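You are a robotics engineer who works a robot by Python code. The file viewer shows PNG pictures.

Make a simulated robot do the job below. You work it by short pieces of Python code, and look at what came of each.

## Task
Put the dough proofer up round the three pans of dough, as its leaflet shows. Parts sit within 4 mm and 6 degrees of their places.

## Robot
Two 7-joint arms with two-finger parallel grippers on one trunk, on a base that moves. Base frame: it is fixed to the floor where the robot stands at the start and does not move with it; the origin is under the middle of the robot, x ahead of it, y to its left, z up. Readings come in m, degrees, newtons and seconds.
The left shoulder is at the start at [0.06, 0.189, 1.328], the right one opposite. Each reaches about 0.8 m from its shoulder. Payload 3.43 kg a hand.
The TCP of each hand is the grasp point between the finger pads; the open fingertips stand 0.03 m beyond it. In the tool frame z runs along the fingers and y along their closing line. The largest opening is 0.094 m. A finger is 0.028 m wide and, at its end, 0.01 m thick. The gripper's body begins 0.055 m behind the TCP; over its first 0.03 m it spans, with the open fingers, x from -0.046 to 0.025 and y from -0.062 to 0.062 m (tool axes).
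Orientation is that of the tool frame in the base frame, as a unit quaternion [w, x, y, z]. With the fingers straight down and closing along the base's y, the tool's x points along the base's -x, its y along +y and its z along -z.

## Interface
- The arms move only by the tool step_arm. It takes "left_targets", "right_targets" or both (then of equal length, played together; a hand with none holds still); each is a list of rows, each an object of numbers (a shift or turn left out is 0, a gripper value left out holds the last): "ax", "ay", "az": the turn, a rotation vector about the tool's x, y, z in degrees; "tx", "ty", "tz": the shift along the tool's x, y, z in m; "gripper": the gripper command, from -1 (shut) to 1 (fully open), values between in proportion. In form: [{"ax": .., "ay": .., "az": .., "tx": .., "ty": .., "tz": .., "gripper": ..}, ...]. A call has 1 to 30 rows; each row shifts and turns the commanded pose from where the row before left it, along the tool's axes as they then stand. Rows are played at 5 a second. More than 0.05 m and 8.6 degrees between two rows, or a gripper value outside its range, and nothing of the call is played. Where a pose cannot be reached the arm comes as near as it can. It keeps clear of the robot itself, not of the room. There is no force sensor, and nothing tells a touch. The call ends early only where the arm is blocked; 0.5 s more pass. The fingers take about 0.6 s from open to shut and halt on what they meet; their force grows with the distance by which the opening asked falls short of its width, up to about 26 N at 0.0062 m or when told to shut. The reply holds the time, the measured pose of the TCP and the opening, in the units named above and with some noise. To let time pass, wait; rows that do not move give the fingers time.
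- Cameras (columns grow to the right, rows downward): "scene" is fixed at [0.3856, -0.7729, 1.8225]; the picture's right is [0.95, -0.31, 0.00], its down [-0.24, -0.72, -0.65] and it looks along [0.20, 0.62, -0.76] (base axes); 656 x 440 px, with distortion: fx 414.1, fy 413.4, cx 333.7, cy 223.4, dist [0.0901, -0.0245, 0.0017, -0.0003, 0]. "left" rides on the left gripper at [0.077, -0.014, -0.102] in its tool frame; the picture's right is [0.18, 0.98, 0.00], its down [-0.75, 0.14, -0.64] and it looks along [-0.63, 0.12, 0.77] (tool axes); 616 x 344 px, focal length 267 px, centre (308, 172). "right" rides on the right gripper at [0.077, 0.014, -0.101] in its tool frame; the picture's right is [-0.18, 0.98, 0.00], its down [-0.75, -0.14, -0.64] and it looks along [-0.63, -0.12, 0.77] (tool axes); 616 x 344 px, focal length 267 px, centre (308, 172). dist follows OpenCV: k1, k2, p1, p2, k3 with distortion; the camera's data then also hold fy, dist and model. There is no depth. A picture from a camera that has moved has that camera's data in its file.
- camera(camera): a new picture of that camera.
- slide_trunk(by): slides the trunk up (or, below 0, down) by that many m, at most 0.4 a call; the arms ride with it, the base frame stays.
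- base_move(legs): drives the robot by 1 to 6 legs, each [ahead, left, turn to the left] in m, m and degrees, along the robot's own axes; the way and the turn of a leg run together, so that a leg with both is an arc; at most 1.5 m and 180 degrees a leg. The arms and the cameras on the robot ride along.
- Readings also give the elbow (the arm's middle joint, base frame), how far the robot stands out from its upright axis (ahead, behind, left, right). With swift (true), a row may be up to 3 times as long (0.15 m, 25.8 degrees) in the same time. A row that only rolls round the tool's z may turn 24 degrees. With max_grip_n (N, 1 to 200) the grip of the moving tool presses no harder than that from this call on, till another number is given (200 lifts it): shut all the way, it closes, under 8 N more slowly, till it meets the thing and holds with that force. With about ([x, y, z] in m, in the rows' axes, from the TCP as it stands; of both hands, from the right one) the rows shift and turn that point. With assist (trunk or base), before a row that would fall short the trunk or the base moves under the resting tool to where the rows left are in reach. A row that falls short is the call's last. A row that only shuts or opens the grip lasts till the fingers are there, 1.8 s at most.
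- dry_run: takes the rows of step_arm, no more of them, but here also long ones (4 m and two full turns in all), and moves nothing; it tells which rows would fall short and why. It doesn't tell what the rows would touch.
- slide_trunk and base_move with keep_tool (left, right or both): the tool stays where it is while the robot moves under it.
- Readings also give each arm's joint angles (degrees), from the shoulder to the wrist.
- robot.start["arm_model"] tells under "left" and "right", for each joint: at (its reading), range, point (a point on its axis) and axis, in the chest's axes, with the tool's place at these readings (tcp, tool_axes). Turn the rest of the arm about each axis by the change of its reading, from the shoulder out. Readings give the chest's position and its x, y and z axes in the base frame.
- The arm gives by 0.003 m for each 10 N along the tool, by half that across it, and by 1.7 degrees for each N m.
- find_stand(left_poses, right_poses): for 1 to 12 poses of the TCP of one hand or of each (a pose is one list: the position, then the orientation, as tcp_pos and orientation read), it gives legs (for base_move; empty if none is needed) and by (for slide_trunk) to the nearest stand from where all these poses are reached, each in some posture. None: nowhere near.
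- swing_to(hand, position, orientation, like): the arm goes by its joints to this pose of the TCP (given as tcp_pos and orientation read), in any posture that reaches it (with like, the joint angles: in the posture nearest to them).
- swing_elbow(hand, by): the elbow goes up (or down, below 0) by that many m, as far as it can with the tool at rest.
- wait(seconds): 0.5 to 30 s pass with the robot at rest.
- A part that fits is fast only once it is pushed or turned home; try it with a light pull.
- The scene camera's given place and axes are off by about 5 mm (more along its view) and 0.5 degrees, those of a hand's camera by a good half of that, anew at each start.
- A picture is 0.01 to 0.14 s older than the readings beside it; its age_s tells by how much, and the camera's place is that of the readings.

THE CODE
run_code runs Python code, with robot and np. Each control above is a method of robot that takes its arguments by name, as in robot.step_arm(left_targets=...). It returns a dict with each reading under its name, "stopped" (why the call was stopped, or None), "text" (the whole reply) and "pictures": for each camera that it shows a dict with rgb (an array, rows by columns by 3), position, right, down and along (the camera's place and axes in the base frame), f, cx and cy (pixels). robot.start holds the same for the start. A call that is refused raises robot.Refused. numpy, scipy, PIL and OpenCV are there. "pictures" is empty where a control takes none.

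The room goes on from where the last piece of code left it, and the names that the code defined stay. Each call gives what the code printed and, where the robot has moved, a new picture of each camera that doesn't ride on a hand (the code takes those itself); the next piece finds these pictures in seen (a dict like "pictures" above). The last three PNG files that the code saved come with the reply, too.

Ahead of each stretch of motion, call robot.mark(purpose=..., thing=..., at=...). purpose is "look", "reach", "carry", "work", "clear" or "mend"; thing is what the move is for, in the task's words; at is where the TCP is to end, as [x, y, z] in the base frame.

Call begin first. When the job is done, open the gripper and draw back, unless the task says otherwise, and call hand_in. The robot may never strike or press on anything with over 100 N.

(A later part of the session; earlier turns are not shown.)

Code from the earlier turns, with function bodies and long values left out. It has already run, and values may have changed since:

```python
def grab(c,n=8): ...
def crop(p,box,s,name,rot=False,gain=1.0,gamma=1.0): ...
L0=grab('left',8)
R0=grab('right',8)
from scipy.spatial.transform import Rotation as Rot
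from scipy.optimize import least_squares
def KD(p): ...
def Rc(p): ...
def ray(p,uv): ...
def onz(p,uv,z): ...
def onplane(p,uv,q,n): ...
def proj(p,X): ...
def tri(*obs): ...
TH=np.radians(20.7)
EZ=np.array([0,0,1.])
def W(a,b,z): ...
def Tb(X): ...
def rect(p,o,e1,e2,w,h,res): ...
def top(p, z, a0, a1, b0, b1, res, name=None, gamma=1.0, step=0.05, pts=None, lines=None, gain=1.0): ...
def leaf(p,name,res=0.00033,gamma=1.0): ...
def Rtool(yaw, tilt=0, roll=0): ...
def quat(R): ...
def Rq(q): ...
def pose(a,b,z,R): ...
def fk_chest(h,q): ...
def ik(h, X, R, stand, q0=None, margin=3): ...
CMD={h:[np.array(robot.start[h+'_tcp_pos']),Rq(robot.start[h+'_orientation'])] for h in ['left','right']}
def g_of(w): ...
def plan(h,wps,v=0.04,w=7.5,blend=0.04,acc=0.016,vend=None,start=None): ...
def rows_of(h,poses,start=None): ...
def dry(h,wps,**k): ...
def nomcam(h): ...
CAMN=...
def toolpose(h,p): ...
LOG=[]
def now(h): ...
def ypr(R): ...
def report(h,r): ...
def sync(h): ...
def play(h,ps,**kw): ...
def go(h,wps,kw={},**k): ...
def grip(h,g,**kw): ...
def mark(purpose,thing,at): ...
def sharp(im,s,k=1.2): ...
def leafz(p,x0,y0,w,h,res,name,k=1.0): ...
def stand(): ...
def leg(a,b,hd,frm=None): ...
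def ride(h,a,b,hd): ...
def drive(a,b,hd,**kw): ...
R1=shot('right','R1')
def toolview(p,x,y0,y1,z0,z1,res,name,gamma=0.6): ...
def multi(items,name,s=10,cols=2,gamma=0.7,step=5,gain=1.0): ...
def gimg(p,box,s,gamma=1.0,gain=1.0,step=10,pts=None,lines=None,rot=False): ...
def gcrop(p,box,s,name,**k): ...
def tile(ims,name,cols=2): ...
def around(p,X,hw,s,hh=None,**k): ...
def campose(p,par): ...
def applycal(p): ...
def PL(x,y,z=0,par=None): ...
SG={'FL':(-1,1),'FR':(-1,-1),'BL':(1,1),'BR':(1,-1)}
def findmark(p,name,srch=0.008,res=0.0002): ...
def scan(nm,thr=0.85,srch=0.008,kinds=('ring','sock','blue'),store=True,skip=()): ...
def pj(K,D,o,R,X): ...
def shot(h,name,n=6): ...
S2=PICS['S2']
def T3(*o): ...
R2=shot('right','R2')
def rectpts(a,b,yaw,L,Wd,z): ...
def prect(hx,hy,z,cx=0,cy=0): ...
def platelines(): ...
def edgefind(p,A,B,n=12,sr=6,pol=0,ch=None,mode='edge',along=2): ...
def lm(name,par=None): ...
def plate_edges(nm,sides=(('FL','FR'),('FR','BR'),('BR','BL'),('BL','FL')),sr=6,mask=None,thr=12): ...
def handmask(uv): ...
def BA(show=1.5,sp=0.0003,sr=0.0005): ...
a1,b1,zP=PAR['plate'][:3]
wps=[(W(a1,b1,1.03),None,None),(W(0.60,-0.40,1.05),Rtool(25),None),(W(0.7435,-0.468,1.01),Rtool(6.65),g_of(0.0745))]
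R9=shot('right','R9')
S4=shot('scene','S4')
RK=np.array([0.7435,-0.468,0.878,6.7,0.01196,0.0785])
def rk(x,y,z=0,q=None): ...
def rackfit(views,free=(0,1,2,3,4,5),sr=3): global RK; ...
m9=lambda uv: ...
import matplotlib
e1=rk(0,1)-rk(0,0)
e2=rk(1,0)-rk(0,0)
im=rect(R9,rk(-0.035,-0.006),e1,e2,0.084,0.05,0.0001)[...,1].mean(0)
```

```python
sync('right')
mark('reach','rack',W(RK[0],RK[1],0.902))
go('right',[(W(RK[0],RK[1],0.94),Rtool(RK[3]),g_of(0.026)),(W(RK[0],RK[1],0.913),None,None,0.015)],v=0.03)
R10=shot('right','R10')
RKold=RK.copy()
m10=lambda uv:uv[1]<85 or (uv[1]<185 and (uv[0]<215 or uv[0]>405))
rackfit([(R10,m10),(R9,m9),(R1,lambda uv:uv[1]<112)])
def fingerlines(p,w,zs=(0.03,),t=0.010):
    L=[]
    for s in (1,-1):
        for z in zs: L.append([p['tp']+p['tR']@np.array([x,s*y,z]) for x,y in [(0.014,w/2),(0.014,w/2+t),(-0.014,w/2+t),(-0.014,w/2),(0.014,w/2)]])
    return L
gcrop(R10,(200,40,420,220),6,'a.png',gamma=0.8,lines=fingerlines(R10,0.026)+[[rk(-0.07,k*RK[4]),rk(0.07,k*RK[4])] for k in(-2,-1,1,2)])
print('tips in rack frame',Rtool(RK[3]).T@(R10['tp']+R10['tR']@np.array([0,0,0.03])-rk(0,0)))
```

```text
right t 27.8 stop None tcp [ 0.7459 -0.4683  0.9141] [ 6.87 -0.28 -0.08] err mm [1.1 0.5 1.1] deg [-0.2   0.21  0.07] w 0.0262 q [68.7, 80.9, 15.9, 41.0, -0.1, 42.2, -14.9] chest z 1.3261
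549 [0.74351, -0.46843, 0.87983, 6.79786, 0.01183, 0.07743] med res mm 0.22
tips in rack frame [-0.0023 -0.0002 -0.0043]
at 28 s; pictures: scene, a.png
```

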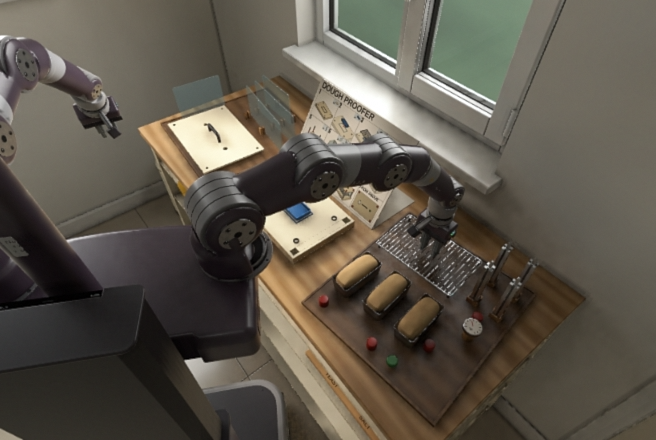

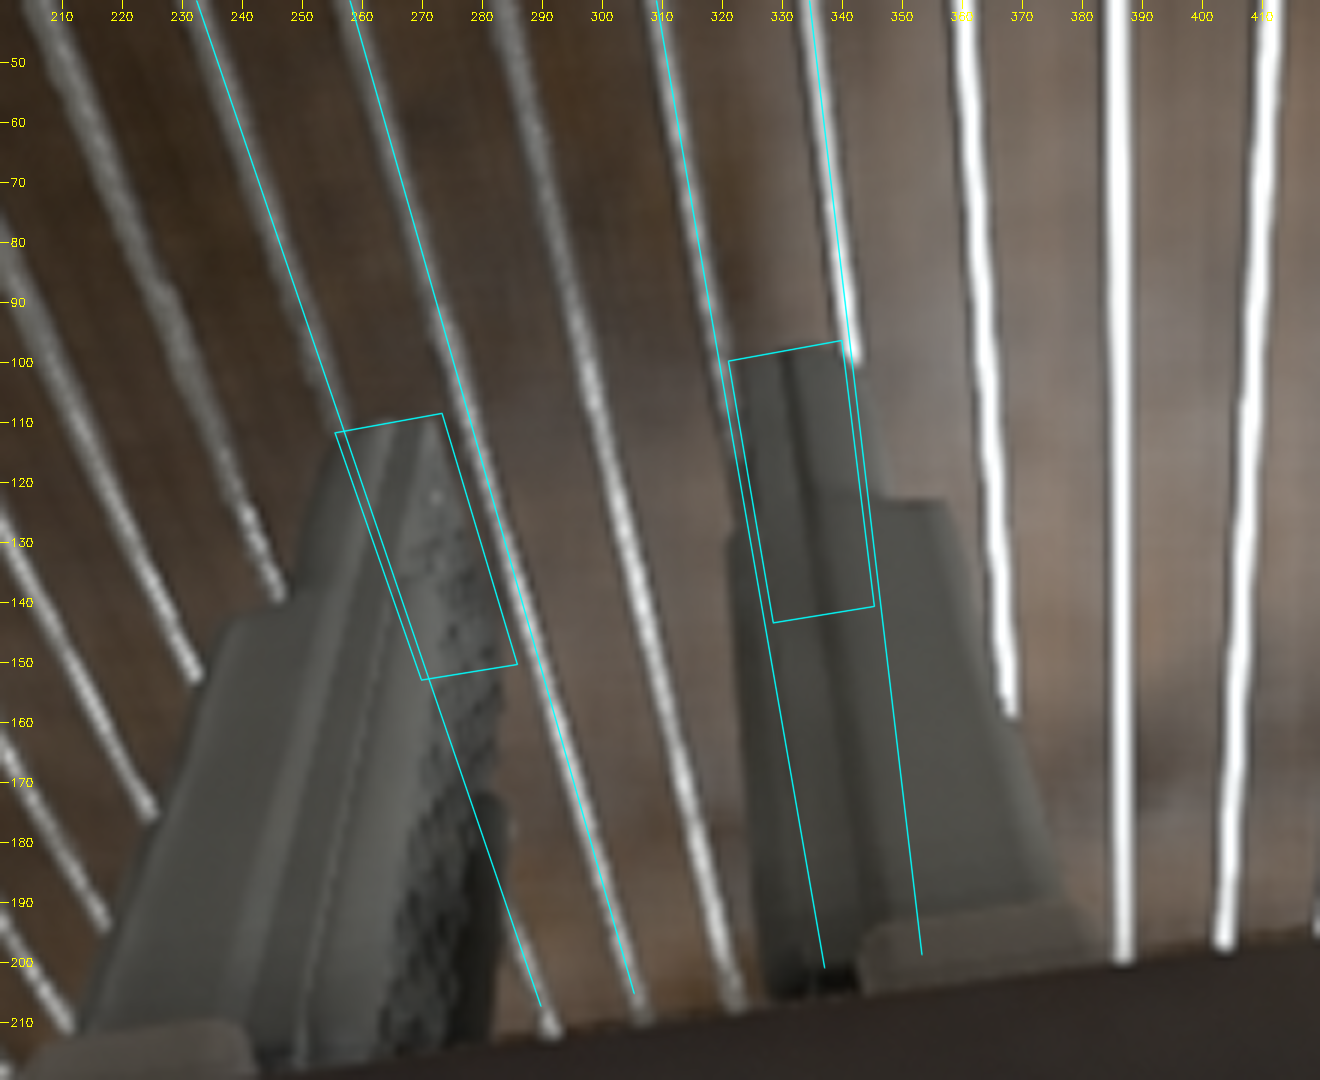

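```python
sync('right')
p,R=CMD['right']
d=Rtool(RK[3])@np.array([0.0012,0.0001,0.0071])
go('right',[(p+d,None,g_of(0.026))],v=0.003,acc=0.003)
R11=shot('right','R11')
print('tips in rack frame',Rtool(RK[3]).T@(R11['tp']+R11['tR']@np.array([0,0,0.03])-rk(0,0)))
tile([gimg(R11,(220,60,390,200),5,gamma=0.7),gimg(R11,(220,60,390,200),5,gamma=0.7,lines=fingerlines(R11,0.026)+[[rk(-0.07,k*RK[4]),rk(0.07,k*RK[4])] for k in(-2,-1,1,2)])],'a.png')
```

```text
right t 28.6 stop None tcp [ 0.7445 -0.4693  0.9104] [ 6.84 -0.03  0.04] err mm [-0.2 -0.9  3.4] deg [ 0.22 -0.17 -0.03] w 0.0262 q [68.9, 81.4, 15.9, 40.7, 0.1, 42.0, -15.1] chest z 1.3254
tips in rack frame [-0.0008 -0.0009 -0.0006]
at 29 s; pictures: scene, a.png
```

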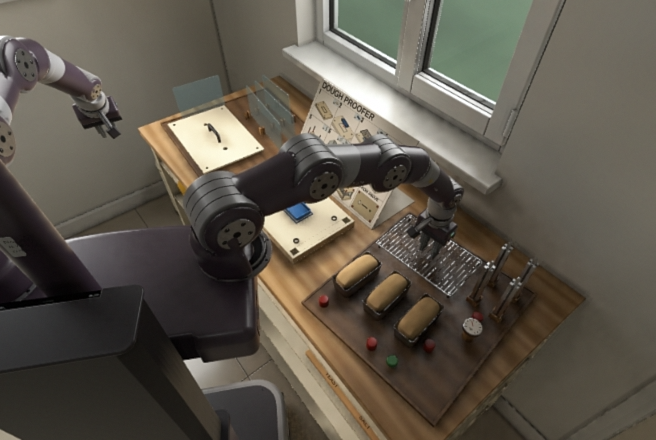

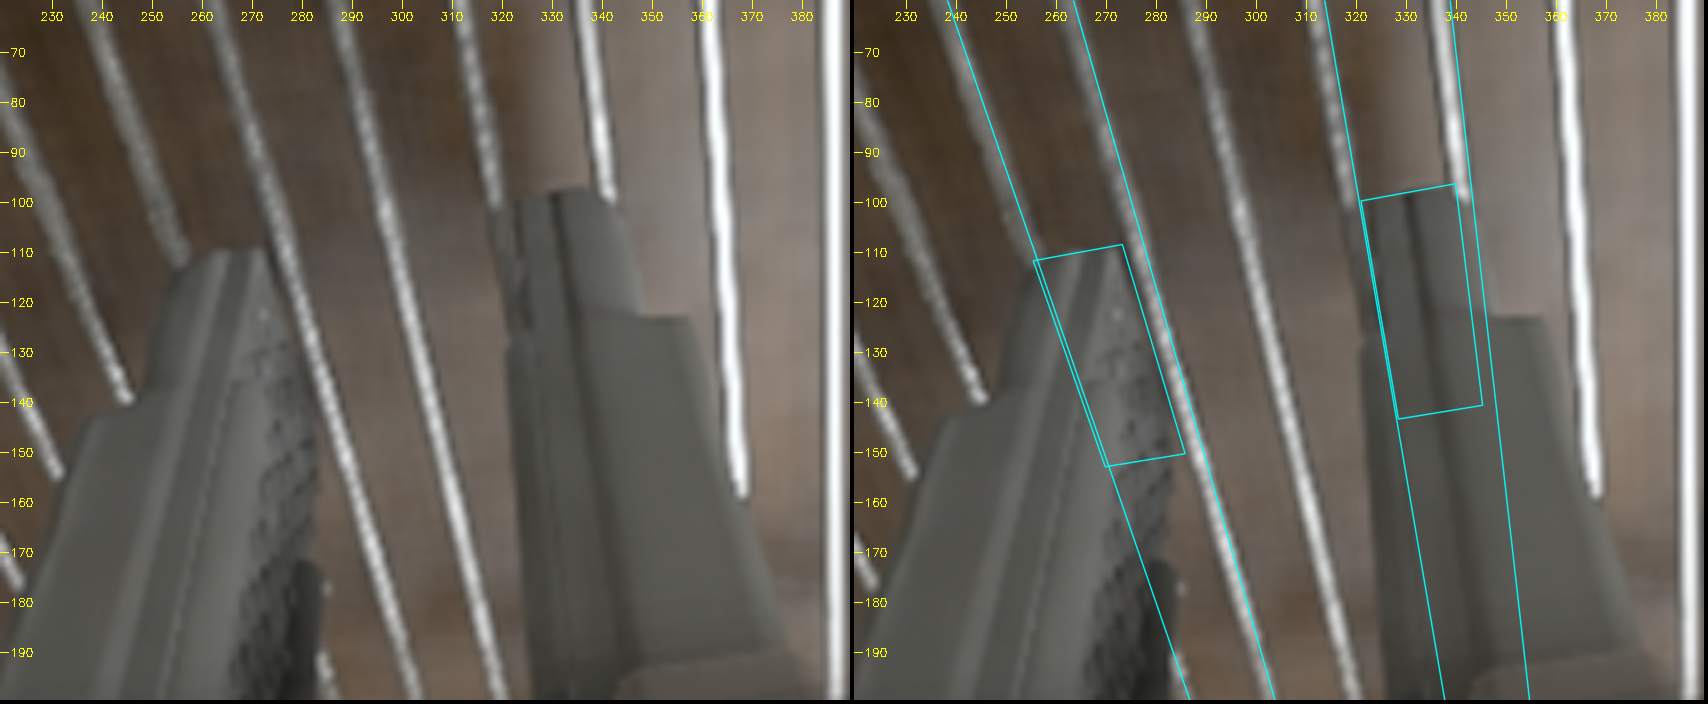

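```python
r=grip('right',g_of(0.016))
R12=shot('right','R12')
tile([gimg(R11,(220,60,390,200),5,gamma=0.7),gimg(R12,(220,60,390,200),5,gamma=0.7)],'a.png')
```

```text
right t 29.4 stop None tcp [ 0.7452 -0.469   0.9117] [ 6.86  0.03 -0.06] err mm [ 0.5 -0.7  4.6] deg [ 0.16 -0.27 -0.01] w 0.0166 q [68.9, 81.2, 16.0, 40.8, 0.1, 41.9, -15.1] chest z 1.3253
at 29 s; pictures: scene, a.png
```

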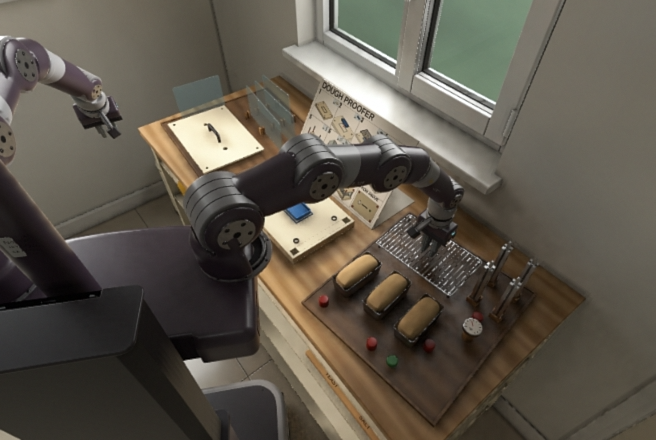

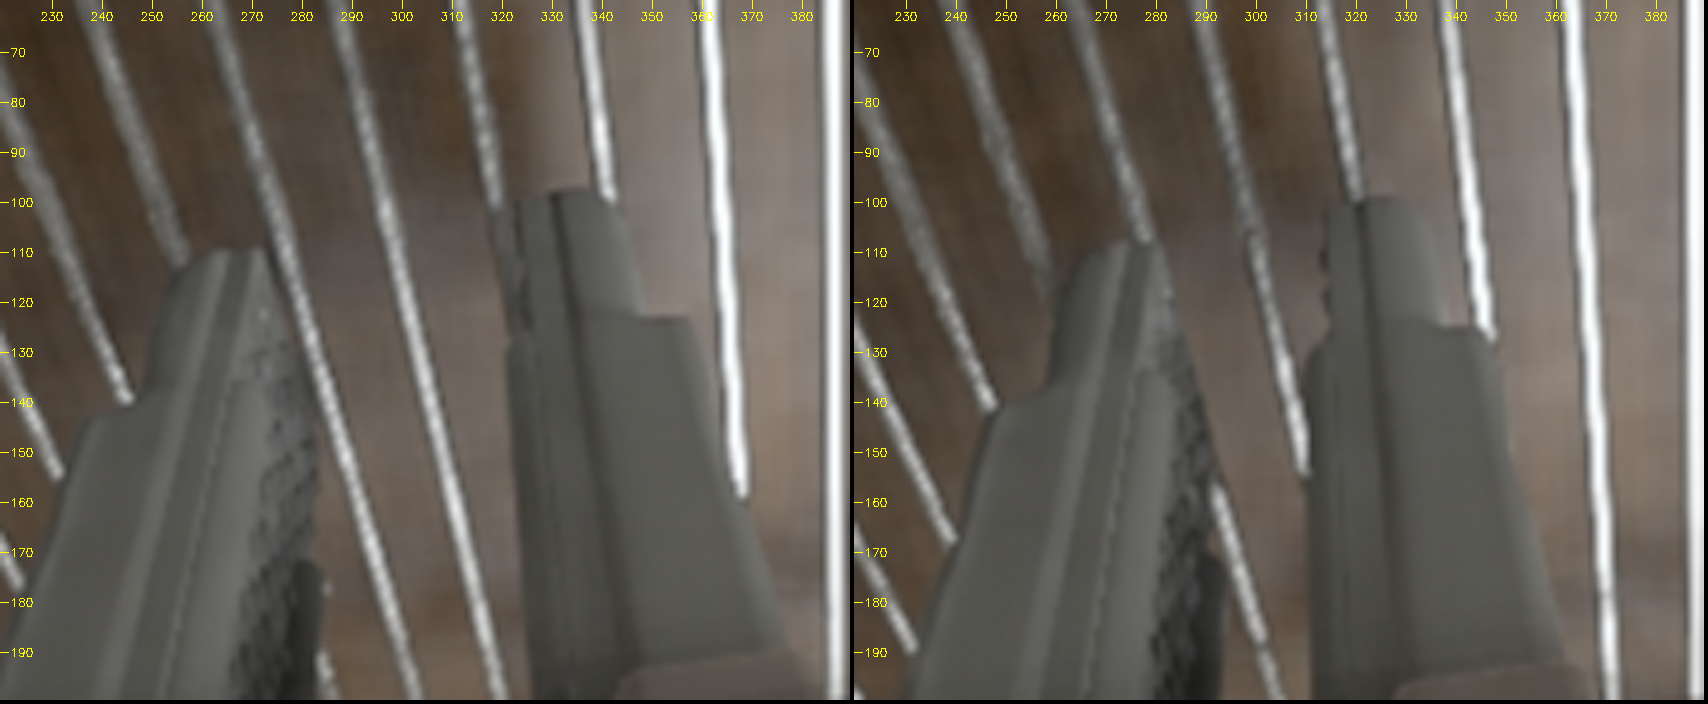

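```python
for h,p,R,p2,R2_ in LOG: print(h,(R.T@(p2-p)*1000).round(1),np.degrees(Rot.from_matrix(R.T@R2_).as_rotvec()).round(2))
def rack_in_tool(p,mask):
    ob=[]
    for k in range(-10,11):
        for uv,g,s,t in edgefind(p,rk(-0.07,k*RK[4]),rk(0.06,k*RK[4]),n=30,sr=6,pol=1,mode='ridge',along=3):
            if g>5 and mask(uv): ob.append((ray(p,uv),k))
    def model(x):
        Rm=Rtool(RK[3])@np.diag([-1,1,-1.])@Rot.from_rotvec([x[2],x[3],x[4]]).as_matrix();return rk(0,x[0],x[1]),Rm
    def f(x):
        c,Rm=model(x);r=[]
        for (o,d),k in ob:
            n=np.cross(Rm[:,0],d);r.append((o-c-Rm[:,1]*k*0.0118)@n/np.linalg.norm(n)*1000)
        return np.array(r)
    s=least_squares(f,np.zeros(5),loss='cauchy',f_scale=0.15,x_scale=0.001);c,Rm=model(s.x)
    tip=Rm.T@(p['tp']+p['tR']@np.array([0,0,0.03])-c)
    print(len(ob),'res',np.median(abs(s.fun)).round(3),'tip y,z mm',(tip[1:]*1000).round(2),'rack shift',(s.x[:2]*1000).round(2),'rot',np.degrees(s.x[2:]).round(2))
for p in (R10,R11,R12): rack_in_tool(p,m10)
```

```text
left [-0.5  2.  -0.2] [-0.04 -0.01  0.  ]
right [-1.3 -0.3 -0.1] [-0.19  0.02  0.05]
right [-0.7  0.6 -0.9] [-0.22 -0.07 -0.02]
right [-0.7  0.6 -0.9] [-0.25 -0.08 -0.01]
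right [0.  0.3 0.9] [-0.01  0.08  0.11]
right [-0.  -0.5 -0.4] [0.12 0.05 0.07]
right [0.7 1.1 0.1] [-0.05  0.08 -0.02]
right [ 1.1 -2.  -0.9] [ 0.13  0.09 -0.03]
right [-0.8 -0.9 -0.9] [-0.03 -0.03 -0.07]
right [-1.4 -1.4  0.5] [-0.02 -0.03  0.02]
right [-1.4 -1.  -2.9] [0.02 0.08 0.11]
right [ 0.2 -0.8 -0.8] [-0.09  0.15  0.12]
351 res 0.076 tip y,z mm [-0.34  3.29] rack shift [0.15 1.  ] rot [ 0.03 -0.55 -0.  ]
347 res 0.072 tip y,z mm [-0.07  1.64] rack shift [-0.87 -1.03] rot [ 0.11 -0.61 -0.06]
351 res 0.084 tip y,z mm [-0.88  1.65] rack shift [0.06 0.16] rot [ 0.01 -0.65 -0.  ]
at 29 s; pictures: none, as the robot has not moved
```

```python
def intool(p,uv,x):
    X=onplane(p,uv,p['tp']+p['tR']@np.array([x,0,0]),p['tR'][:,0]);return (p['tR'].T@(X-p['tp'])*1000).round(1)
for x in (0.02,0.025): print(x,[intool(R0,uv,x) for uv in [(123.5,237),(80.5,302),(467,190),(512,257),(90,310),(505,272),(70,343),(555,343)]])
print('pan2 far right rim',T3((R2,(521.5,191.5)),(S2,(410.8,282))))
print('pan3 near left rim',T3((R2,(510.5,64.5)),(S2,(393.5,326))))
print('pan3 near right rim',T3((R2,(425.5,80.5)),(S2,(411.5,341))))
print('pan2 near right rim',T3((R2,(583,52)),(S2,(378.8,314))))
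top(S2,0.897,0.44,0.70,-0.66,-0.32,0.0003,'a.png',step=0.02,gamma=0.8)
top(R2,0.897,0.44,0.70,-0.66,-0.32,0.0003,'b.png',step=0.02,gamma=0.8)
top(L0,0.897,0.44,0.70,-0.66,-0.32,0.0003,'c.png',step=0.02,gamma=0.8)
```

```text
0.02 [array([ 20. , -50.3, -52.5]), array([ 20. , -50.8, -71.9]), array([ 20. ,  49. , -52.1]), array([ 20. ,  49.1, -71.9]), array([ 20. , -46.6, -74.2]), array([ 20. ,  46.1, -74.9]), array([ 20. , -46.7, -81.1]), array([ 20. ,  47. , -87.3])]
0.025 [array([ 25. , -44.2, -57. ]), array([ 25. , -44.7, -74.6]), array([ 25. ,  46.1, -56.7]), array([ 25. ,  46.2, -74.7]), array([ 25. , -40.9, -76.7]), array([ 25. ,  43.5, -77.4]), array([ 25. , -40.9, -83.1]), array([ 25. ,  44.3, -88.7])]
pan2 far right rim (array([ 0.6197, -0.5195,  0.9018]), [0.6, 0.6])
pan3 near left rim (array([ 0.4937, -0.5839,  0.9075]), [1.3, 1.3])
pan3 near right rim (array([ 0.5031, -0.6353,  0.9015]), [1.3, 1.3])
pan2 near right rim (array([ 0.4894, -0.5377,  0.9045]), [0.9, 0.9])
at 29 s; pictures: a.png, b.png, c.png
```

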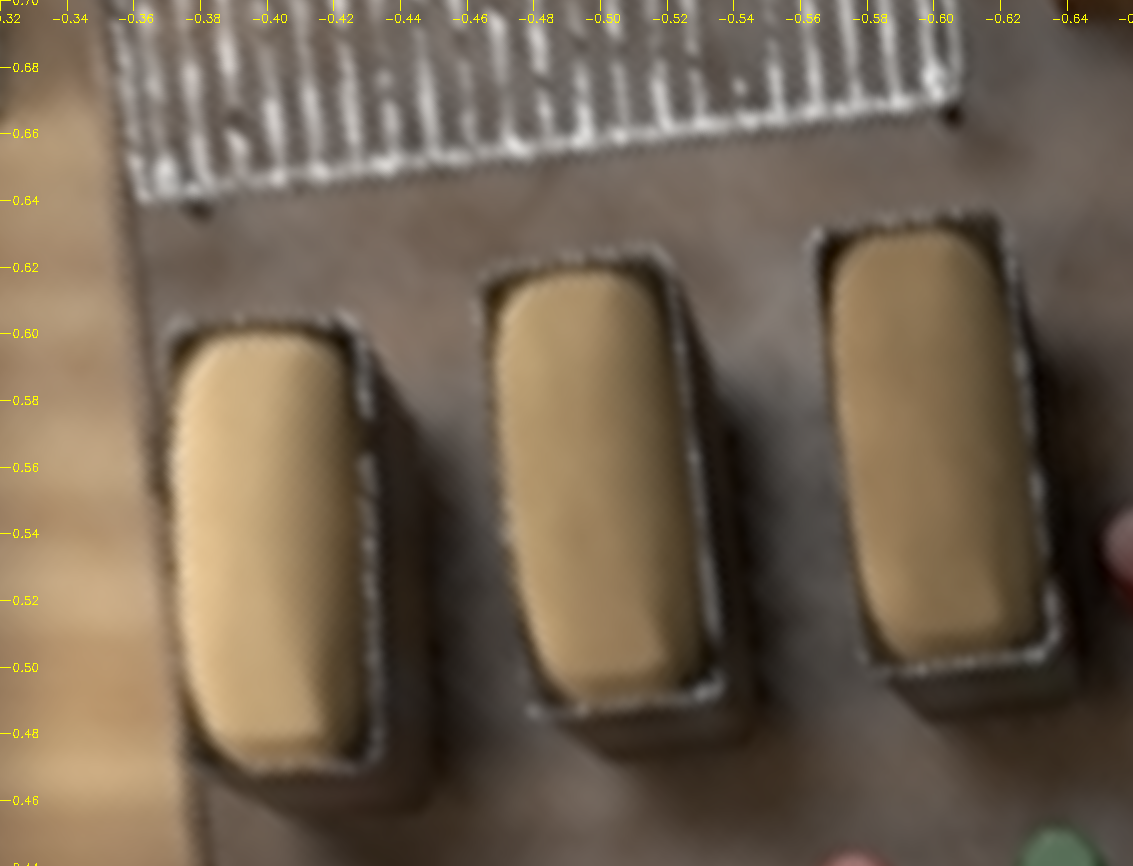

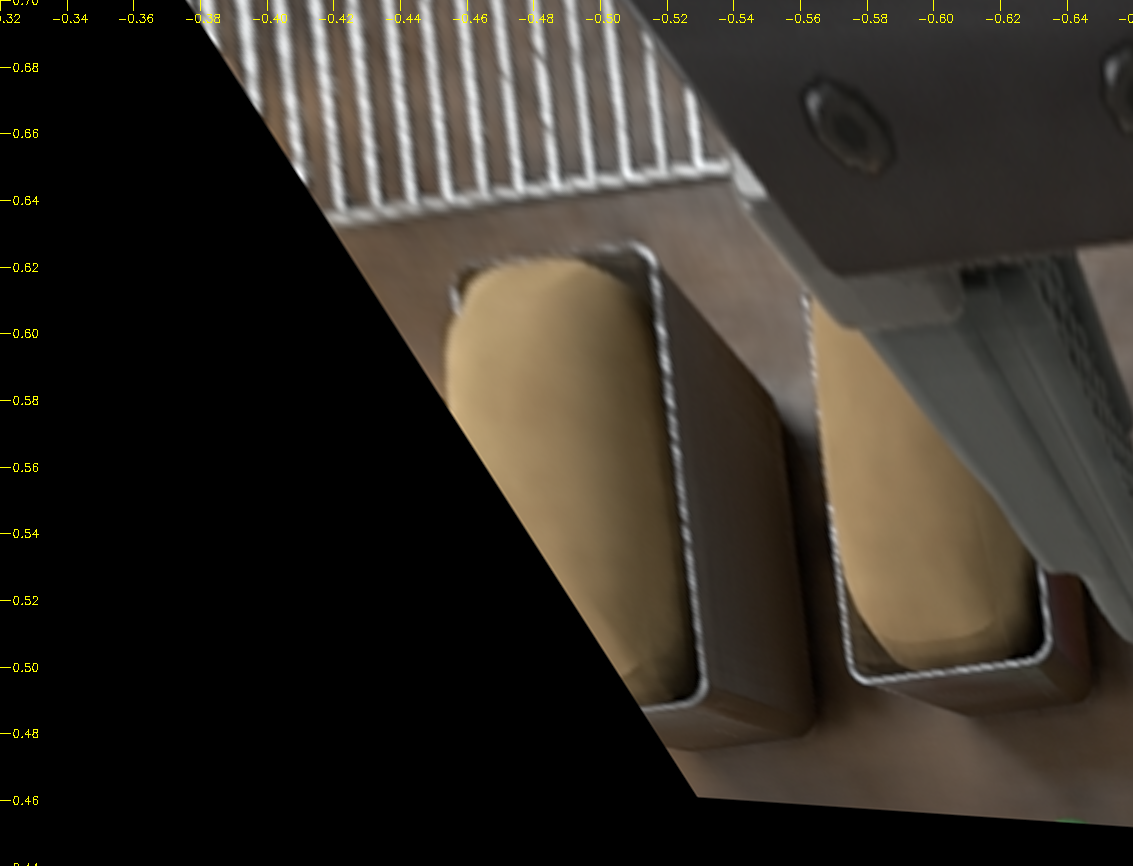

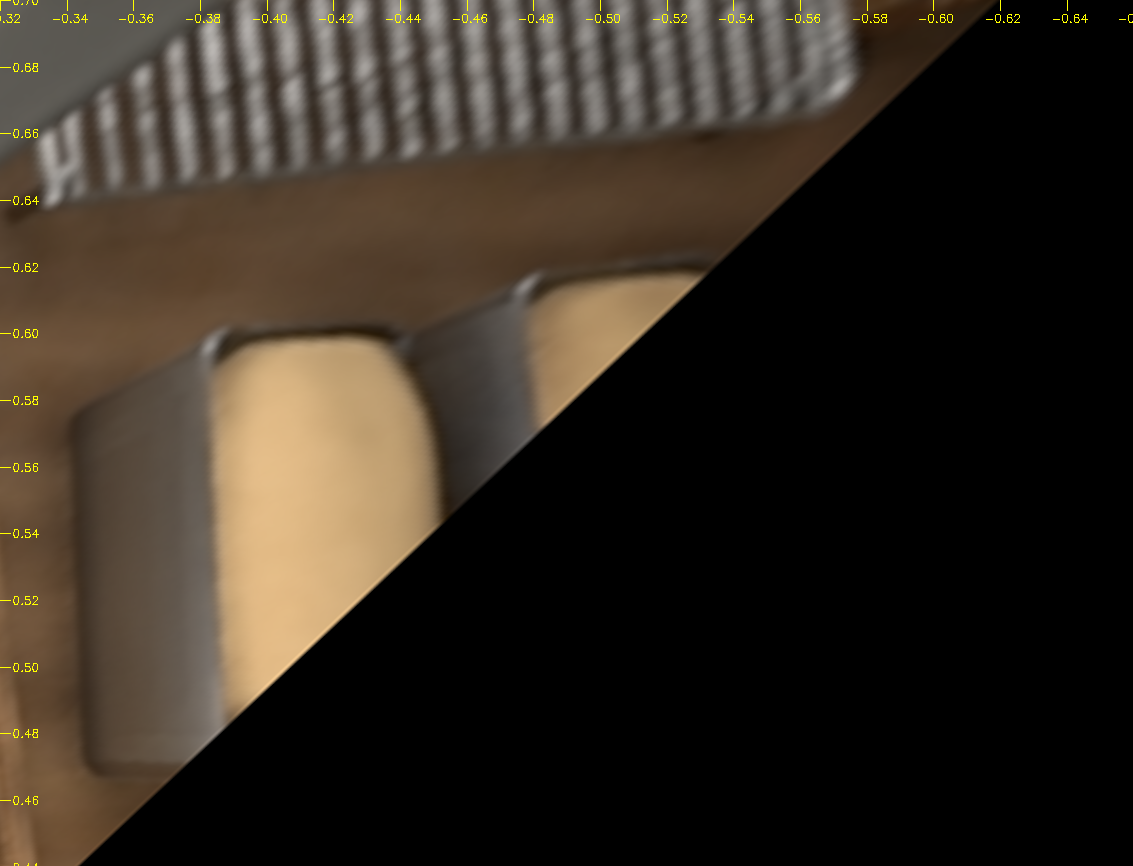

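```python
PAN=np.array([[0.536,-0.405,1.5],[0.552,-0.499,6.8],[0.564,-0.599,6.8]]);PD=np.array([0.0665,0.029,0.904])
def panpt(q,x,y,z):
    c,s=np.cos(np.radians(q[2])),np.sin(np.radians(q[2]));return W(q[0]+c*x-s*y,q[1]+s*x+c*y,z)
def panlines(P=None,D=None):
    P=PAN if P is None else P;D=PD if D is None else D
    return [rectpts(q[0],q[1],q[2],2*D[0],2*D[1],D[2]) for q in P]
tile([gimg(R2,(400,20,616,210),4,gamma=0.7,lines=panlines()),gimg(S2,(325,245,455,350),7,gamma=0.7,lines=panlines()),gimg(L0,(0,20,110,175),5,gamma=0.7,lines=panlines())],'a.png')
def Redge(yaw,th,side):
    # fingers point along yaw, th degrees below the horizontal; closing line in the vertical plane; side +1: camera on the left
    f=W(np.cos(np.radians(yaw)),np.sin(np.radians(yaw)),0);l=np.cross(EZ,f)
    z=f*np.cos(np.radians(th))-EZ*np.sin(np.radians(th));x=side*l
    return np.array([x,np.cross(z,x),z]).T
def edgepose(E,yaw,th,w,d,side,gap=0.0):
    R=Redge(yaw,th,side);up=R[:,1]*side
    return E+R[:,2]*(d-0.03)+up*(w/2-gap),R
def Earc(phi,push=0.0):
    c,s=np.cos(np.radians(phi)),np.sin(np.radians(phi))
    return rk(0.0735-0.1525*c+0.022*s+push,0,-0.0235+0.1525*s+0.022*c)
st=(stand()[0],stand()[1],stand()[2],1.3254)
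for side in (1,-1):
    seq=[edgepose(Earc(0),RK[3],57,0.06,-0.06,side),edgepose(Earc(0),RK[3],57,0.06,0.018,side),edgepose(Earc(15),RK[3],45,0.06,0.018,side),edgepose(Earc(30),RK[3],30,0.003,0.018,side),
     edgepose(W(0.66,-0.47,1.0),4,15,0.003,0.018,side),edgepose(W(0.52,-0.42,0.99),0,8,0.003,0.018,side),edgepose(W(0.47,-0.25,0.98),0,8,0.003,0.018,side),edgepose(PL(-0.079,0,0.08),0,8,0.003,0.018,side),edgepose(PL(-0.079,0,0.022),0,8,0.003,0.018,side)]
    q=[70,65,25,80,0,-25,90*side]
    for X,R in seq:
        q,e=ik('right',X,R,st,q0=q);print(side,Tb(X),q,e)
```

```text
1 [ 0.6414 -0.4806  0.9701] [ 78.  52.  30. 100. -24. -34.  89.] 0.0
1 [ 0.6836 -0.4756  0.9047] [ 76.  68.  25.  84. -24. -30.  92.] 0.0
1 [ 0.6885 -0.475   0.9467] [ 77.  62.  29.  90. -23. -46.  89.] 0.0
1 [ 0.6867 -0.4752  0.9589] [ 80.  65.  34.  88. -25. -66.  87.] 0.0
1 [ 0.6488 -0.4708  1.0046] [ 82.  62.  42.  93. -24. -91.  83.] 0.0
1 [ 0.5083 -0.42    0.9932] [  77.   53.   92.   66.  -18. -112.   81.] 0.0
1 [ 0.4583 -0.25    0.9832] [-20.  52.  89.  57.  78. -85. 107.] 0.0
1 [ 0.4499 -0.0904  0.9657] [-26.  66.  65.  42.  88. -82.  83.] 0.0
1 [ 0.4499 -0.0904  0.9077] [-26.  84.  55.  32.  88. -82.  82.] 0.0
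-1 [ 0.6414 -0.4806  0.9701] [ 78.  52.  30. 100. -24. -34. -91.] 0.0
-1 [ 0.6836 -0.4756  0.9047] [ 76.  68.  25.  84. -24. -30. -88.] 0.0
-1 [ 0.6885 -0.475   0.9467] [ 77.  62.  29.  90. -23. -46. -91.] 0.0
-1 [ 0.6867 -0.4752  0.9589] [ 80.  65.  34.  88. -25. -66. -93.] 0.0
-1 [ 0.6488 -0.4708  1.0046] [ 82.  62.  42.  93. -24. -91. -97.] 0.0
-1 [ 0.5083 -0.42    0.9932] [  77.   53.   92.   66.  -18. -112.  -99.] 0.0
-1 [ 0.4583 -0.25    0.9832] [-20.  52.  89.  57.  78. -85. -73.] 0.0
-1 [ 0.4499 -0.0904  0.9657] [-26.  66.  65.  42.  88. -82. -97.] 0.0
-1 [ 0.4499 -0.0904  0.9077] [-26.  84.  55.  32.  88. -82. -98.] 0.0
at 29 s; pictures: a.png
```

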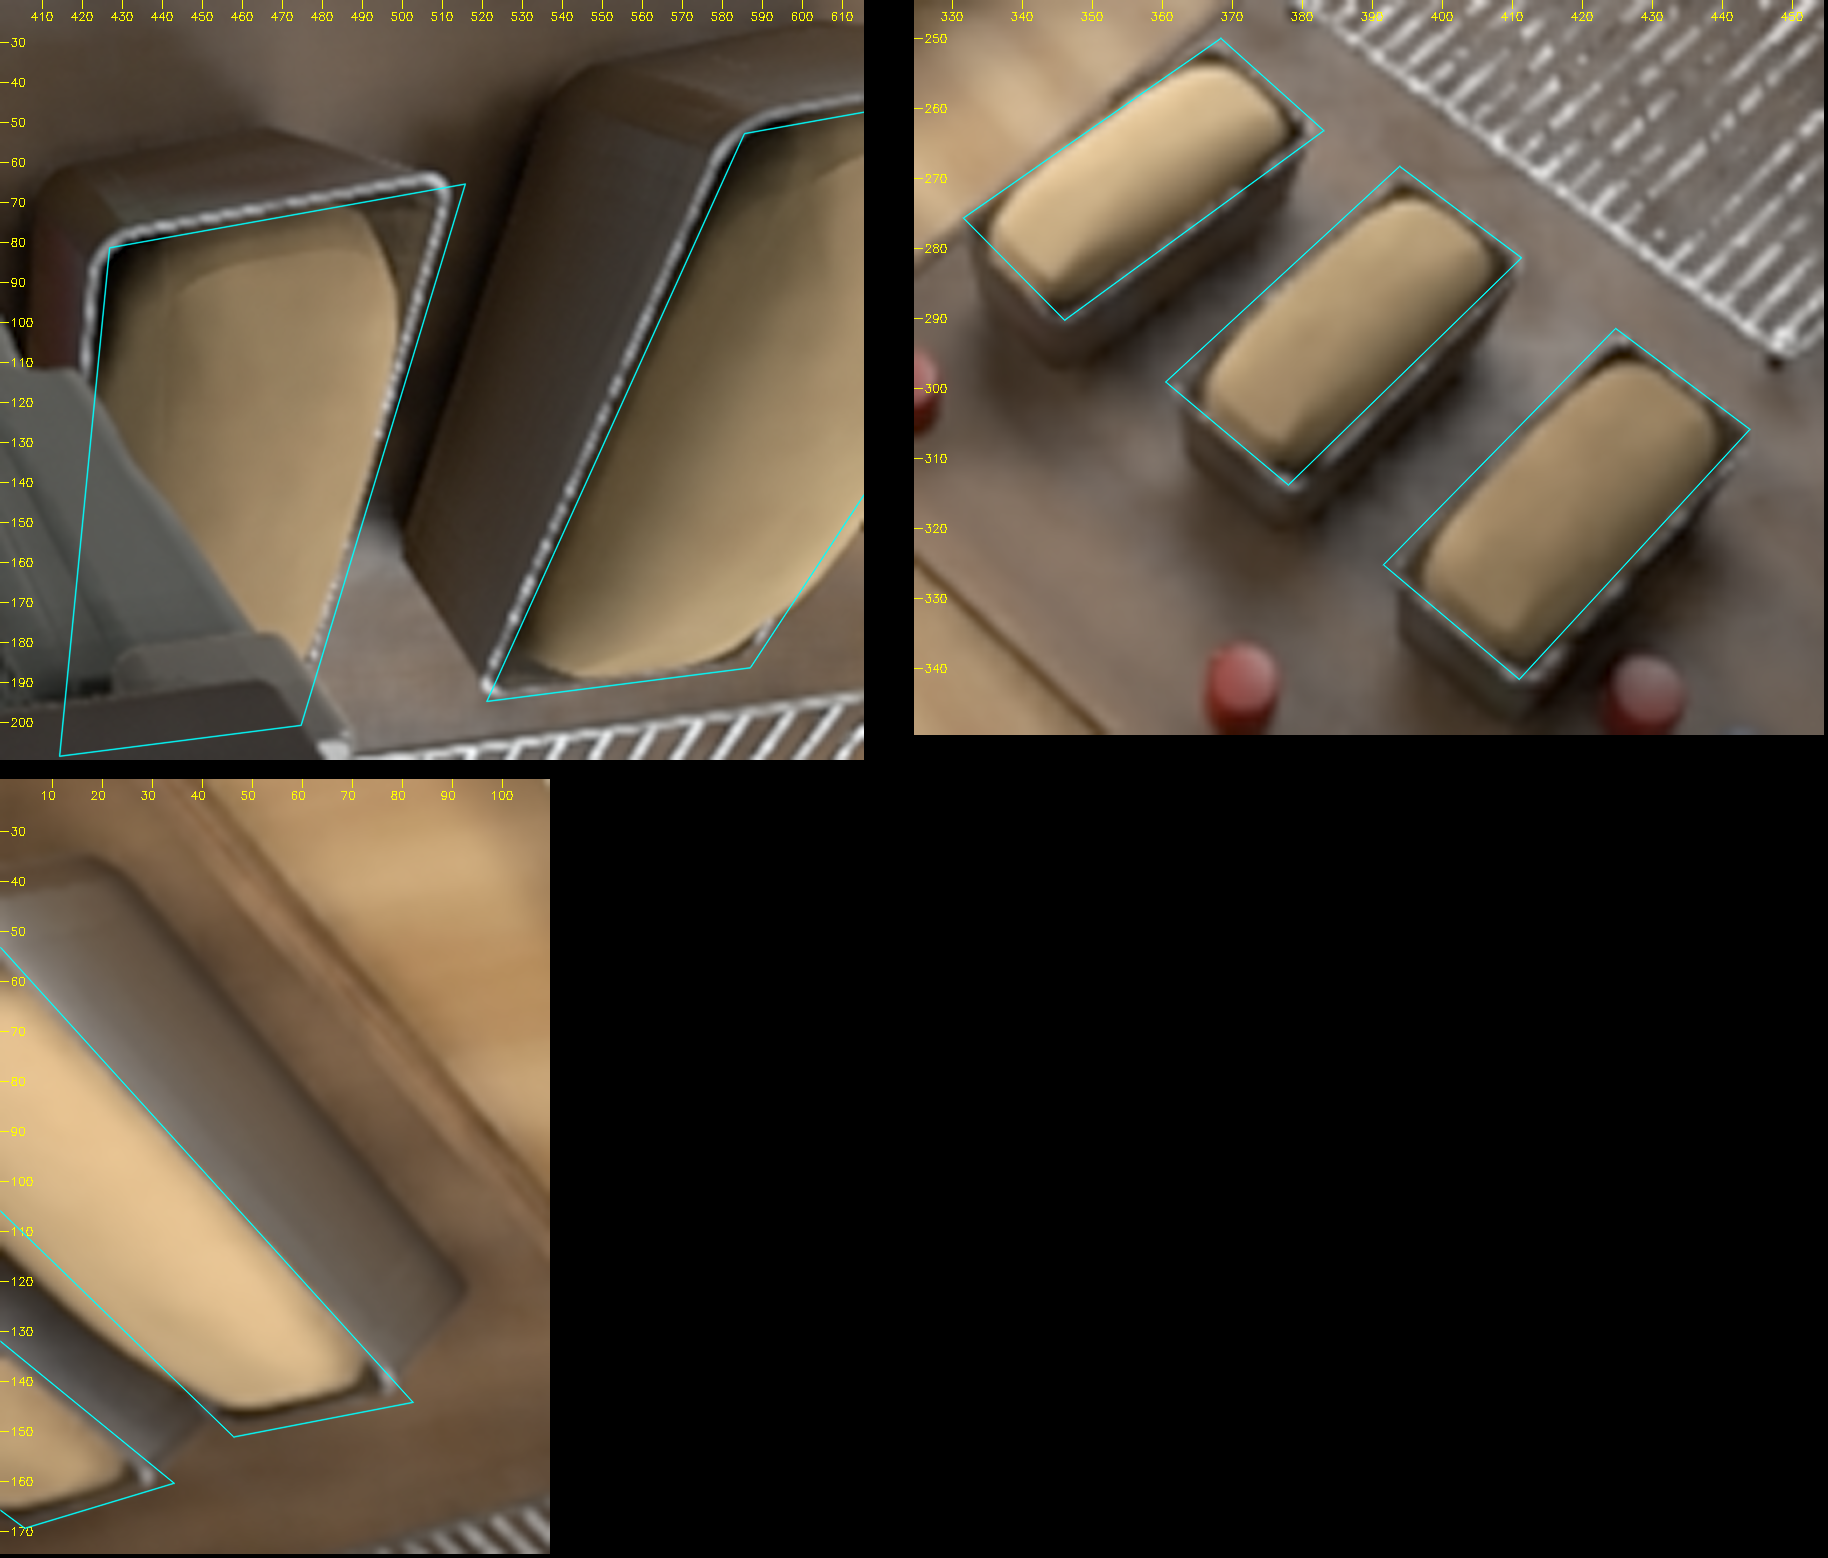

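```python
def fkw(h,q,st):
    Rb=Rot.from_euler('z',np.degrees(TH)+st[2],degrees=True).as_matrix();o=W(st[0],st[1],st[3]);p,R,pts=fk_chest(h,q)
    return o+Rb@p,Rb@R,o+pts@Rb.T
st=(0.0397,-0.354,60.7,1.3254);side=-1
Xl,Rl=W(0.725,-0.47,0.975),Rtool(RK[3])
q0,_=ik('right',Xl,Rl,st,q0=[68.9,70,18,48,0,42,-15])
Xs,Rs=edgepose(Earc(0),RK[3],57,0.06,-0.05,side,0.002)
q1,_=ik('right',Xs,Rs,st,q0=[78,55,28,98,-24,-34,-91]);print(q0,q1)
for t in np.linspace(0,1,9):
    p,R,pts=fkw('right',q0+(q1-q0)*t,st);print(round(t,2),Tb(p),'tips',[Tb(p+R@np.array([0,s*0.04,0.03])) for s in(1,-1)],'cam',Tb(p+R@CAMN['right']['p']))
for da,db in [(-0.14,0.08),(-0.18,0.08),(-0.18,0.12)]:
    st2=(st[0]+da,st[1]+db,st[2],st[3]);q=[82,62,42,93,-24,-91,-97]
    print(da,db)
    for E,yw,th in [(W(0.65+da,-0.48+db,1.02),6.8,15),(W(0.48,-0.3,1.01),3,12),(W(0.47,-0.2,0.98),0,10),(PL(-0.079,0,0.08),0,8),(PL(-0.079,0,0.022),0,8)]:
        X,R=edgepose(E,yw,th,0.003,0.018,side);q,e=ik('right',X,R,st2,q0=q);print('  ',Tb(X),q,e)
    for X,R in [(W(0.563,-0.601,0.905),Rtool(6.8,15)),(W(0.54,-0.005,0.955),Rtool(0,15)),(W(0.54,-0.005,1.02),Rtool(0,15))]: print('   pan',ik('right',X,R,st2))
```

```text
[ 69.  64.  22.  55.  -0.  38. -15.] [ 79.  54.  28.  99. -24. -34. -91.]
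0.0 [ 0.7311 -0.4678  0.9795] tips [array([ 0.727 , -0.4281,  0.9494]), array([ 0.7363, -0.5076,  0.9497])] cam [ 0.6511 -0.4624  1.0795]
0.12 [ 0.7245 -0.4831  0.9683] tips [array([ 0.7151, -0.4462,  0.936 ]), array([ 0.739 , -0.5224,  0.9409])] cam [ 0.6385 -0.4888  1.0633]
0.25 [ 0.7167 -0.4949  0.9597] tips [array([ 0.7023, -0.4618,  0.925 ]), array([ 0.74  , -0.5317,  0.9352])] cam [ 0.6277 -0.5131  1.0503]
0.38 [ 0.7077 -0.5027  0.9536] tips [array([ 0.6893, -0.4747,  0.9165]), array([ 0.7391, -0.5353,  0.9324])] cam [ 0.6188 -0.5341  1.0405]
0.5 [ 0.6976 -0.5065  0.9501] tips [array([ 0.6764, -0.4843,  0.9107]), array([ 0.7359, -0.5331,  0.9322])] cam [ 0.6116 -0.551   1.0341]
0.62 [ 0.6865 -0.5062  0.9493] tips [array([ 0.6639, -0.4903,  0.9076]), array([ 0.7303, -0.5256,  0.9348])] cam [ 0.6057 -0.563   1.0309]
0.75 [ 0.6745 -0.5019  0.9513] tips [array([ 0.6521, -0.4924,  0.9076]), array([ 0.722 , -0.5132,  0.9405])] cam [ 0.6005 -0.5697  1.0311]
0.88 [ 0.6615 -0.4941  0.9564] tips [array([ 0.6411, -0.4907,  0.9109]), array([ 0.711 , -0.4969,  0.9493])] cam [ 0.5953 -0.571   1.0348]
1.0 [ 0.6477 -0.4832  0.9649] tips [array([ 0.6308, -0.4853,  0.9179]), array([ 0.6973, -0.4776,  0.9617])] cam [ 0.5894 -0.5673  1.0422]
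-0.14 0.08
   [ 0.4989 -0.4013  1.0246] [  88.   58.   42.   97.  -33.  -89. -100.] 0.0
   [ 0.4686 -0.3006  1.014 ] [  59.   62.   50.   97.   -2. -106.  -91.] 0.0
   [ 0.4584 -0.2     0.9836] [ 26.  69.  48.  87.  35. -99. -77.] 0.0
   [ 0.4499 -0.0904  0.9657] [  5.  76.  39.  75.  55. -87. -82.] 0.0
   [ 0.4499 -0.0904  0.9077] [  5.  90.  34.  63.  55. -86. -84.] 0.0
   pan (array([  96.,   91.,   -4.,   56., -158.,  -28.,  120.]), 0.0)
   pan (array([ 23.,  73.,  14.,  57., -21.,  27.,  56.]), 0.0)
   pan (array([ 23.,  63.,  13.,  65., -19.,  29.,  54.]), 0.0)
-0.18 0.08
   [ 0.4589 -0.4013  1.0246] [  88.   58.   42.   97.  -33.  -89. -100.] 0.0
   [ 0.4686 -0.3006  1.014 ] [ 60.  62.  45.  94.  -2. -99. -91.] 0.0
   [ 0.4584 -0.2     0.9836] [ 31.  70.  43.  85.  29. -95. -82.] 0.0
   [ 0.4499 -0.0904  0.9657] [ 12.  78.  35.  73.  49. -86. -86.] 0.0
   [ 0.4499 -0.0904  0.9077] [ 12.  92.  30.  61.  49. -84. -88.] 0.0
   pan (array([  94.,  101.,  -12.,   45., -161.,  -35.,  126.]), 10.5)
   pan (array([ 25.,  83.,   4.,  47., -16.,  34.,  48.]), 0.0)
   pan (array([ 25.,  72.,   6.,  56., -15.,  36.,  47.]), 0.0)
-0.18 0.12
   [ 0.4589 -0.3613  1.0246] [  88.   58.   42.   97.  -33.  -89. -100.] 0.0
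   [ 0.4686 -0.3006  1.014 ] [ 70.  62.  44.  94. -12. -98. -94.] 0.0
   [ 0.4584 -0.2     0.9836] [ 41.  70.  44.  86.  20. -99. -83.] 0.0
   [ 0.4499 -0.0904  0.9657] [ 17.  77.  38.  76.  43. -90. -83.] 0.0
   [ 0.4499 -0.0904  0.9077] [ 17.  90.  33.  64.  43. -88. -85.] 0.0
   pan (array([  98.,  106.,  -12.,   34., -161.,  -41.,  123.]), 21.1)
   pan (array([ 29.,  76.,  10.,  55., -17.,  27.,  46.]), 0.0)
   pan (array([ 29.,  66.,  10.,  63., -16.,  30.,  45.]), 0.0)
at 29 s; pictures: none, as the robot has not moved
```

```python
Xl=W(0.725,-0.47,1.0)
mark('mend','rack',Xl)
p,R=CMD['right']
go('right',[(p+np.array([0,0,0.025]),None,g_of(0.016)),(Xl,Rtool(RK[3]),g_of(0.06))],v=0.035,kw=dict(max_grip_n=200))
Xs,Rs=edgepose(Earc(0),RK[3],57,0.06,-0.065,side,0.002)
def swing(h,X,R,like):
    r=robot.swing_to(hand=h,position=[float(x) for x in X],orientation=quat(R),like=[float(x) for x in like]);CMD[h]=[np.array(X),R];report(h,r);return r
mark('reach','rack',edgepose(Earc(0),RK[3],57,0.06,0.018,side)[0])
r=swing('right',Xs,Rs,[79,52,29,101,-24,-35,-91])
R13=shot('right','R13');S5=shot('scene','S5')
def racklines(): return [[rk(sx*0.0774,sy*0.1265) for sx,sy in[(1,1),(1,-1),(-1,-1),(-1,1),(1,1)]],[rk(-0.0774,0),rk(0.0774,0)]]+[[rk(sx*0.07,sy*0.118),rk(sx*0.07,sy*0.118,-0.0235)] for sx,sy in SG.values()]
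gcrop(R13,(0,0,616,344),2.5,'a.png',gamma=0.8,step=20,lines=racklines()+panlines())
```

```text
right t 30.9 stop None tcp [ 0.7225 -0.4708  1.0009] [ 6.84  0.26 -0.2 ] err mm [-2.5 -0.8  0.9] deg [-0.06 -0.32  0.05] w 0.0594 q [69.3, 58.3, 24.0, 58.7, -0.1, 38.5, -15.5] chest z 1.3254
right t 32.7 stop None tcp [ 0.6363 -0.4811  0.9729] [ 96.78  -0.07 -32.95] err mm [-0.8  0.  -0.3] deg [-0.09  0.01 -0.02] w 0.0594 q [79.3, 50.6, 31.6, 100.4, -23.8, -35.5, -91.9] chest z 1.3295
at 33 s; pictures: scene, a.png
```

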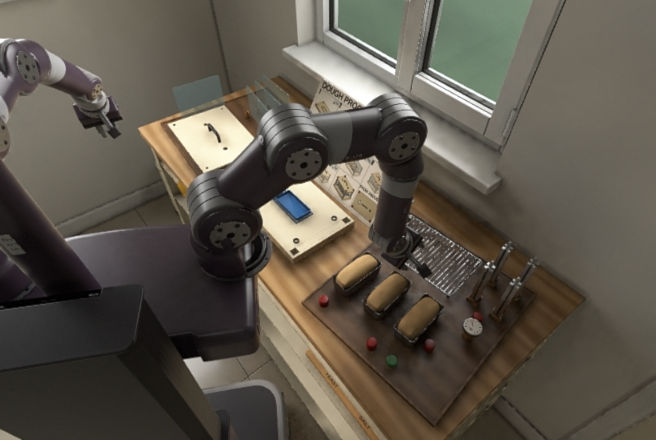

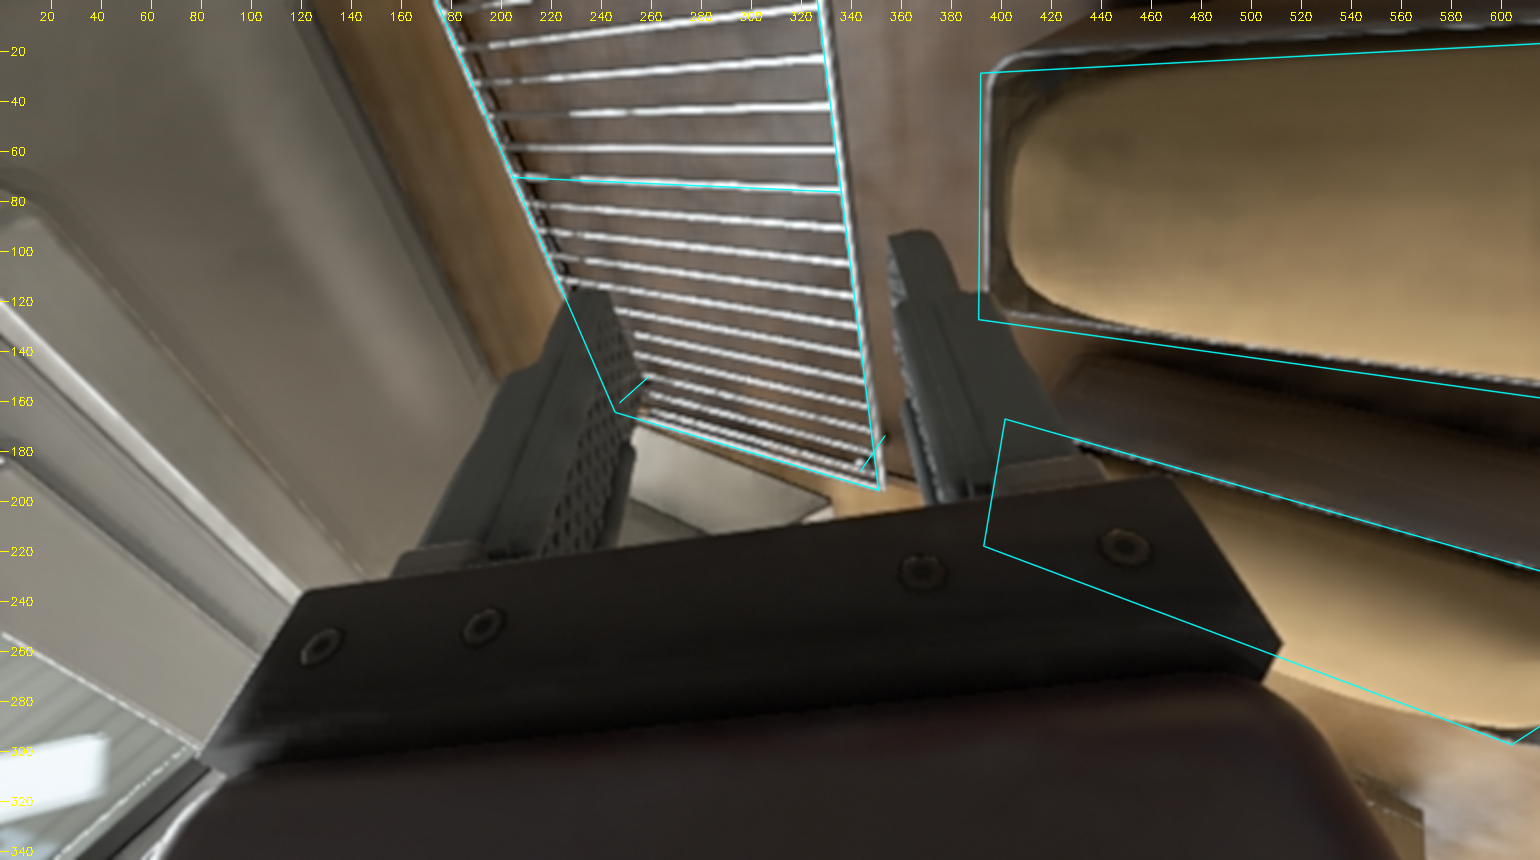

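```python
rackfit([(R13,lambda uv:uv[1]<110 or (260<uv[0]<356 and uv[1]<195)),(R12,m10),(R10,m10)])
def panfit(views,it=3,free=None):
    global PAN,PD
    for _ in range(it):
        ob=[]
        for p,mask,ids in views:
            for i in ids:
                q=PAN[i]
                for ty,sg in[(0,1),(0,-1),(1,1),(1,-1)]:
                    A,B=(panpt(q,sg*PD[0],-0.02,PD[2]),panpt(q,sg*PD[0],0.02,PD[2])) if ty==0 else (panpt(q,-0.055,sg*PD[1],PD[2]),panpt(q,0.055,sg*PD[1],PD[2]))
                    sr=2 if p['cam']=='scene' else 5
                    for uv,g,s,t in edgefind(p,A,B,n=6 if ty==0 else 12,sr=sr,pol=1,mode='ridge',ch=2):
                        if g>8 and mask(uv): ob.append((ray(p,uv),i,ty,sg,0.4 if p['cam']=='scene' else 1))
        x0=np.r_[PAN.ravel(),PD]
        def f(x):
            P=x[:9].reshape(3,3);D=x[9:];r=[]
            for (o,d),i,ty,sg,wt in ob:
                A,B=(panpt(P[i],sg*D[0],0,D[2]),panpt(P[i],sg*D[0],1,D[2])) if ty==0 else (panpt(P[i],0,sg*D[1],D[2]),panpt(P[i],1,sg*D[1],D[2]))
                n=np.cross(B-A,d);r.append((o-A)@n/np.linalg.norm(n)*1000*wt)
            return np.r_[r,(x-x0)*np.r_[[50,50,0.05]*3,50,50,50]]
        s=least_squares(f,x0,loss='cauchy',f_scale=0.4,x_scale=np.r_[[.001,.001,1]*3,.001,.001,.001]);PAN=s.x[:9].reshape(3,3);PD=s.x[9:]
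    print(len(ob),PAN,PD,np.median(abs(s.fun)).round(2))
PAN=np.array([[0.535,-0.405,1.5],[0.551,-0.500,6.8],[0.563,-0.601,6.8]]);PD=np.array([0.065,0.029,0.9025])
panfit([(R2,lambda uv:uv[0]>480 or uv[1]<108,(1,2)),(R13,lambda uv:uv[1]<113 or uv[0]>445,(0,1)),(S2,lambda uv:True,(0,1,2)),(L0,lambda uv:True,(0,1))])
mark('reach','rack',edgepose(Earc(0),RK[3],57,0.06,0.0175,side,0.002)[0])
X1,R1_=edgepose(Earc(0),RK[3],57,0.06,0.0172,side,0.002)
go('right',[(X1-R1_[:,2]*0.02,R1_),(X1,R1_,None,0.01)],v=0.025)
R14=shot('right','R14')
gcrop(R14,(150,0,500,230),4,'a.png',gamma=0.7,step=20,lines=racklines()+panlines()+fingerlines(R14,0.06))
```

```text
540 [0.74434, -0.46833, 0.87876, 6.90051, 0.01192, 0.07845] med res mm 0.14
160 [[ 0.5348 -0.406   2.1277]
 [ 0.5499 -0.5027  6.9969]
 [ 0.5626 -0.602   6.8386]] [0.0671 0.0289 0.9049] 0.17
right t 34.4 stop None tcp [ 0.6805 -0.477   0.9041] [ 96.76   0.06 -32.92] err mm [-1.8 -1.1  0.9] deg [ 0.01  0.1  -0.14] w 0.0595 q [76.2, 66.9, 27.3, 82.9, -24.1, -30.3, -87.9] chest z 1.3297
at 34 s; pictures: scene, a.png
```

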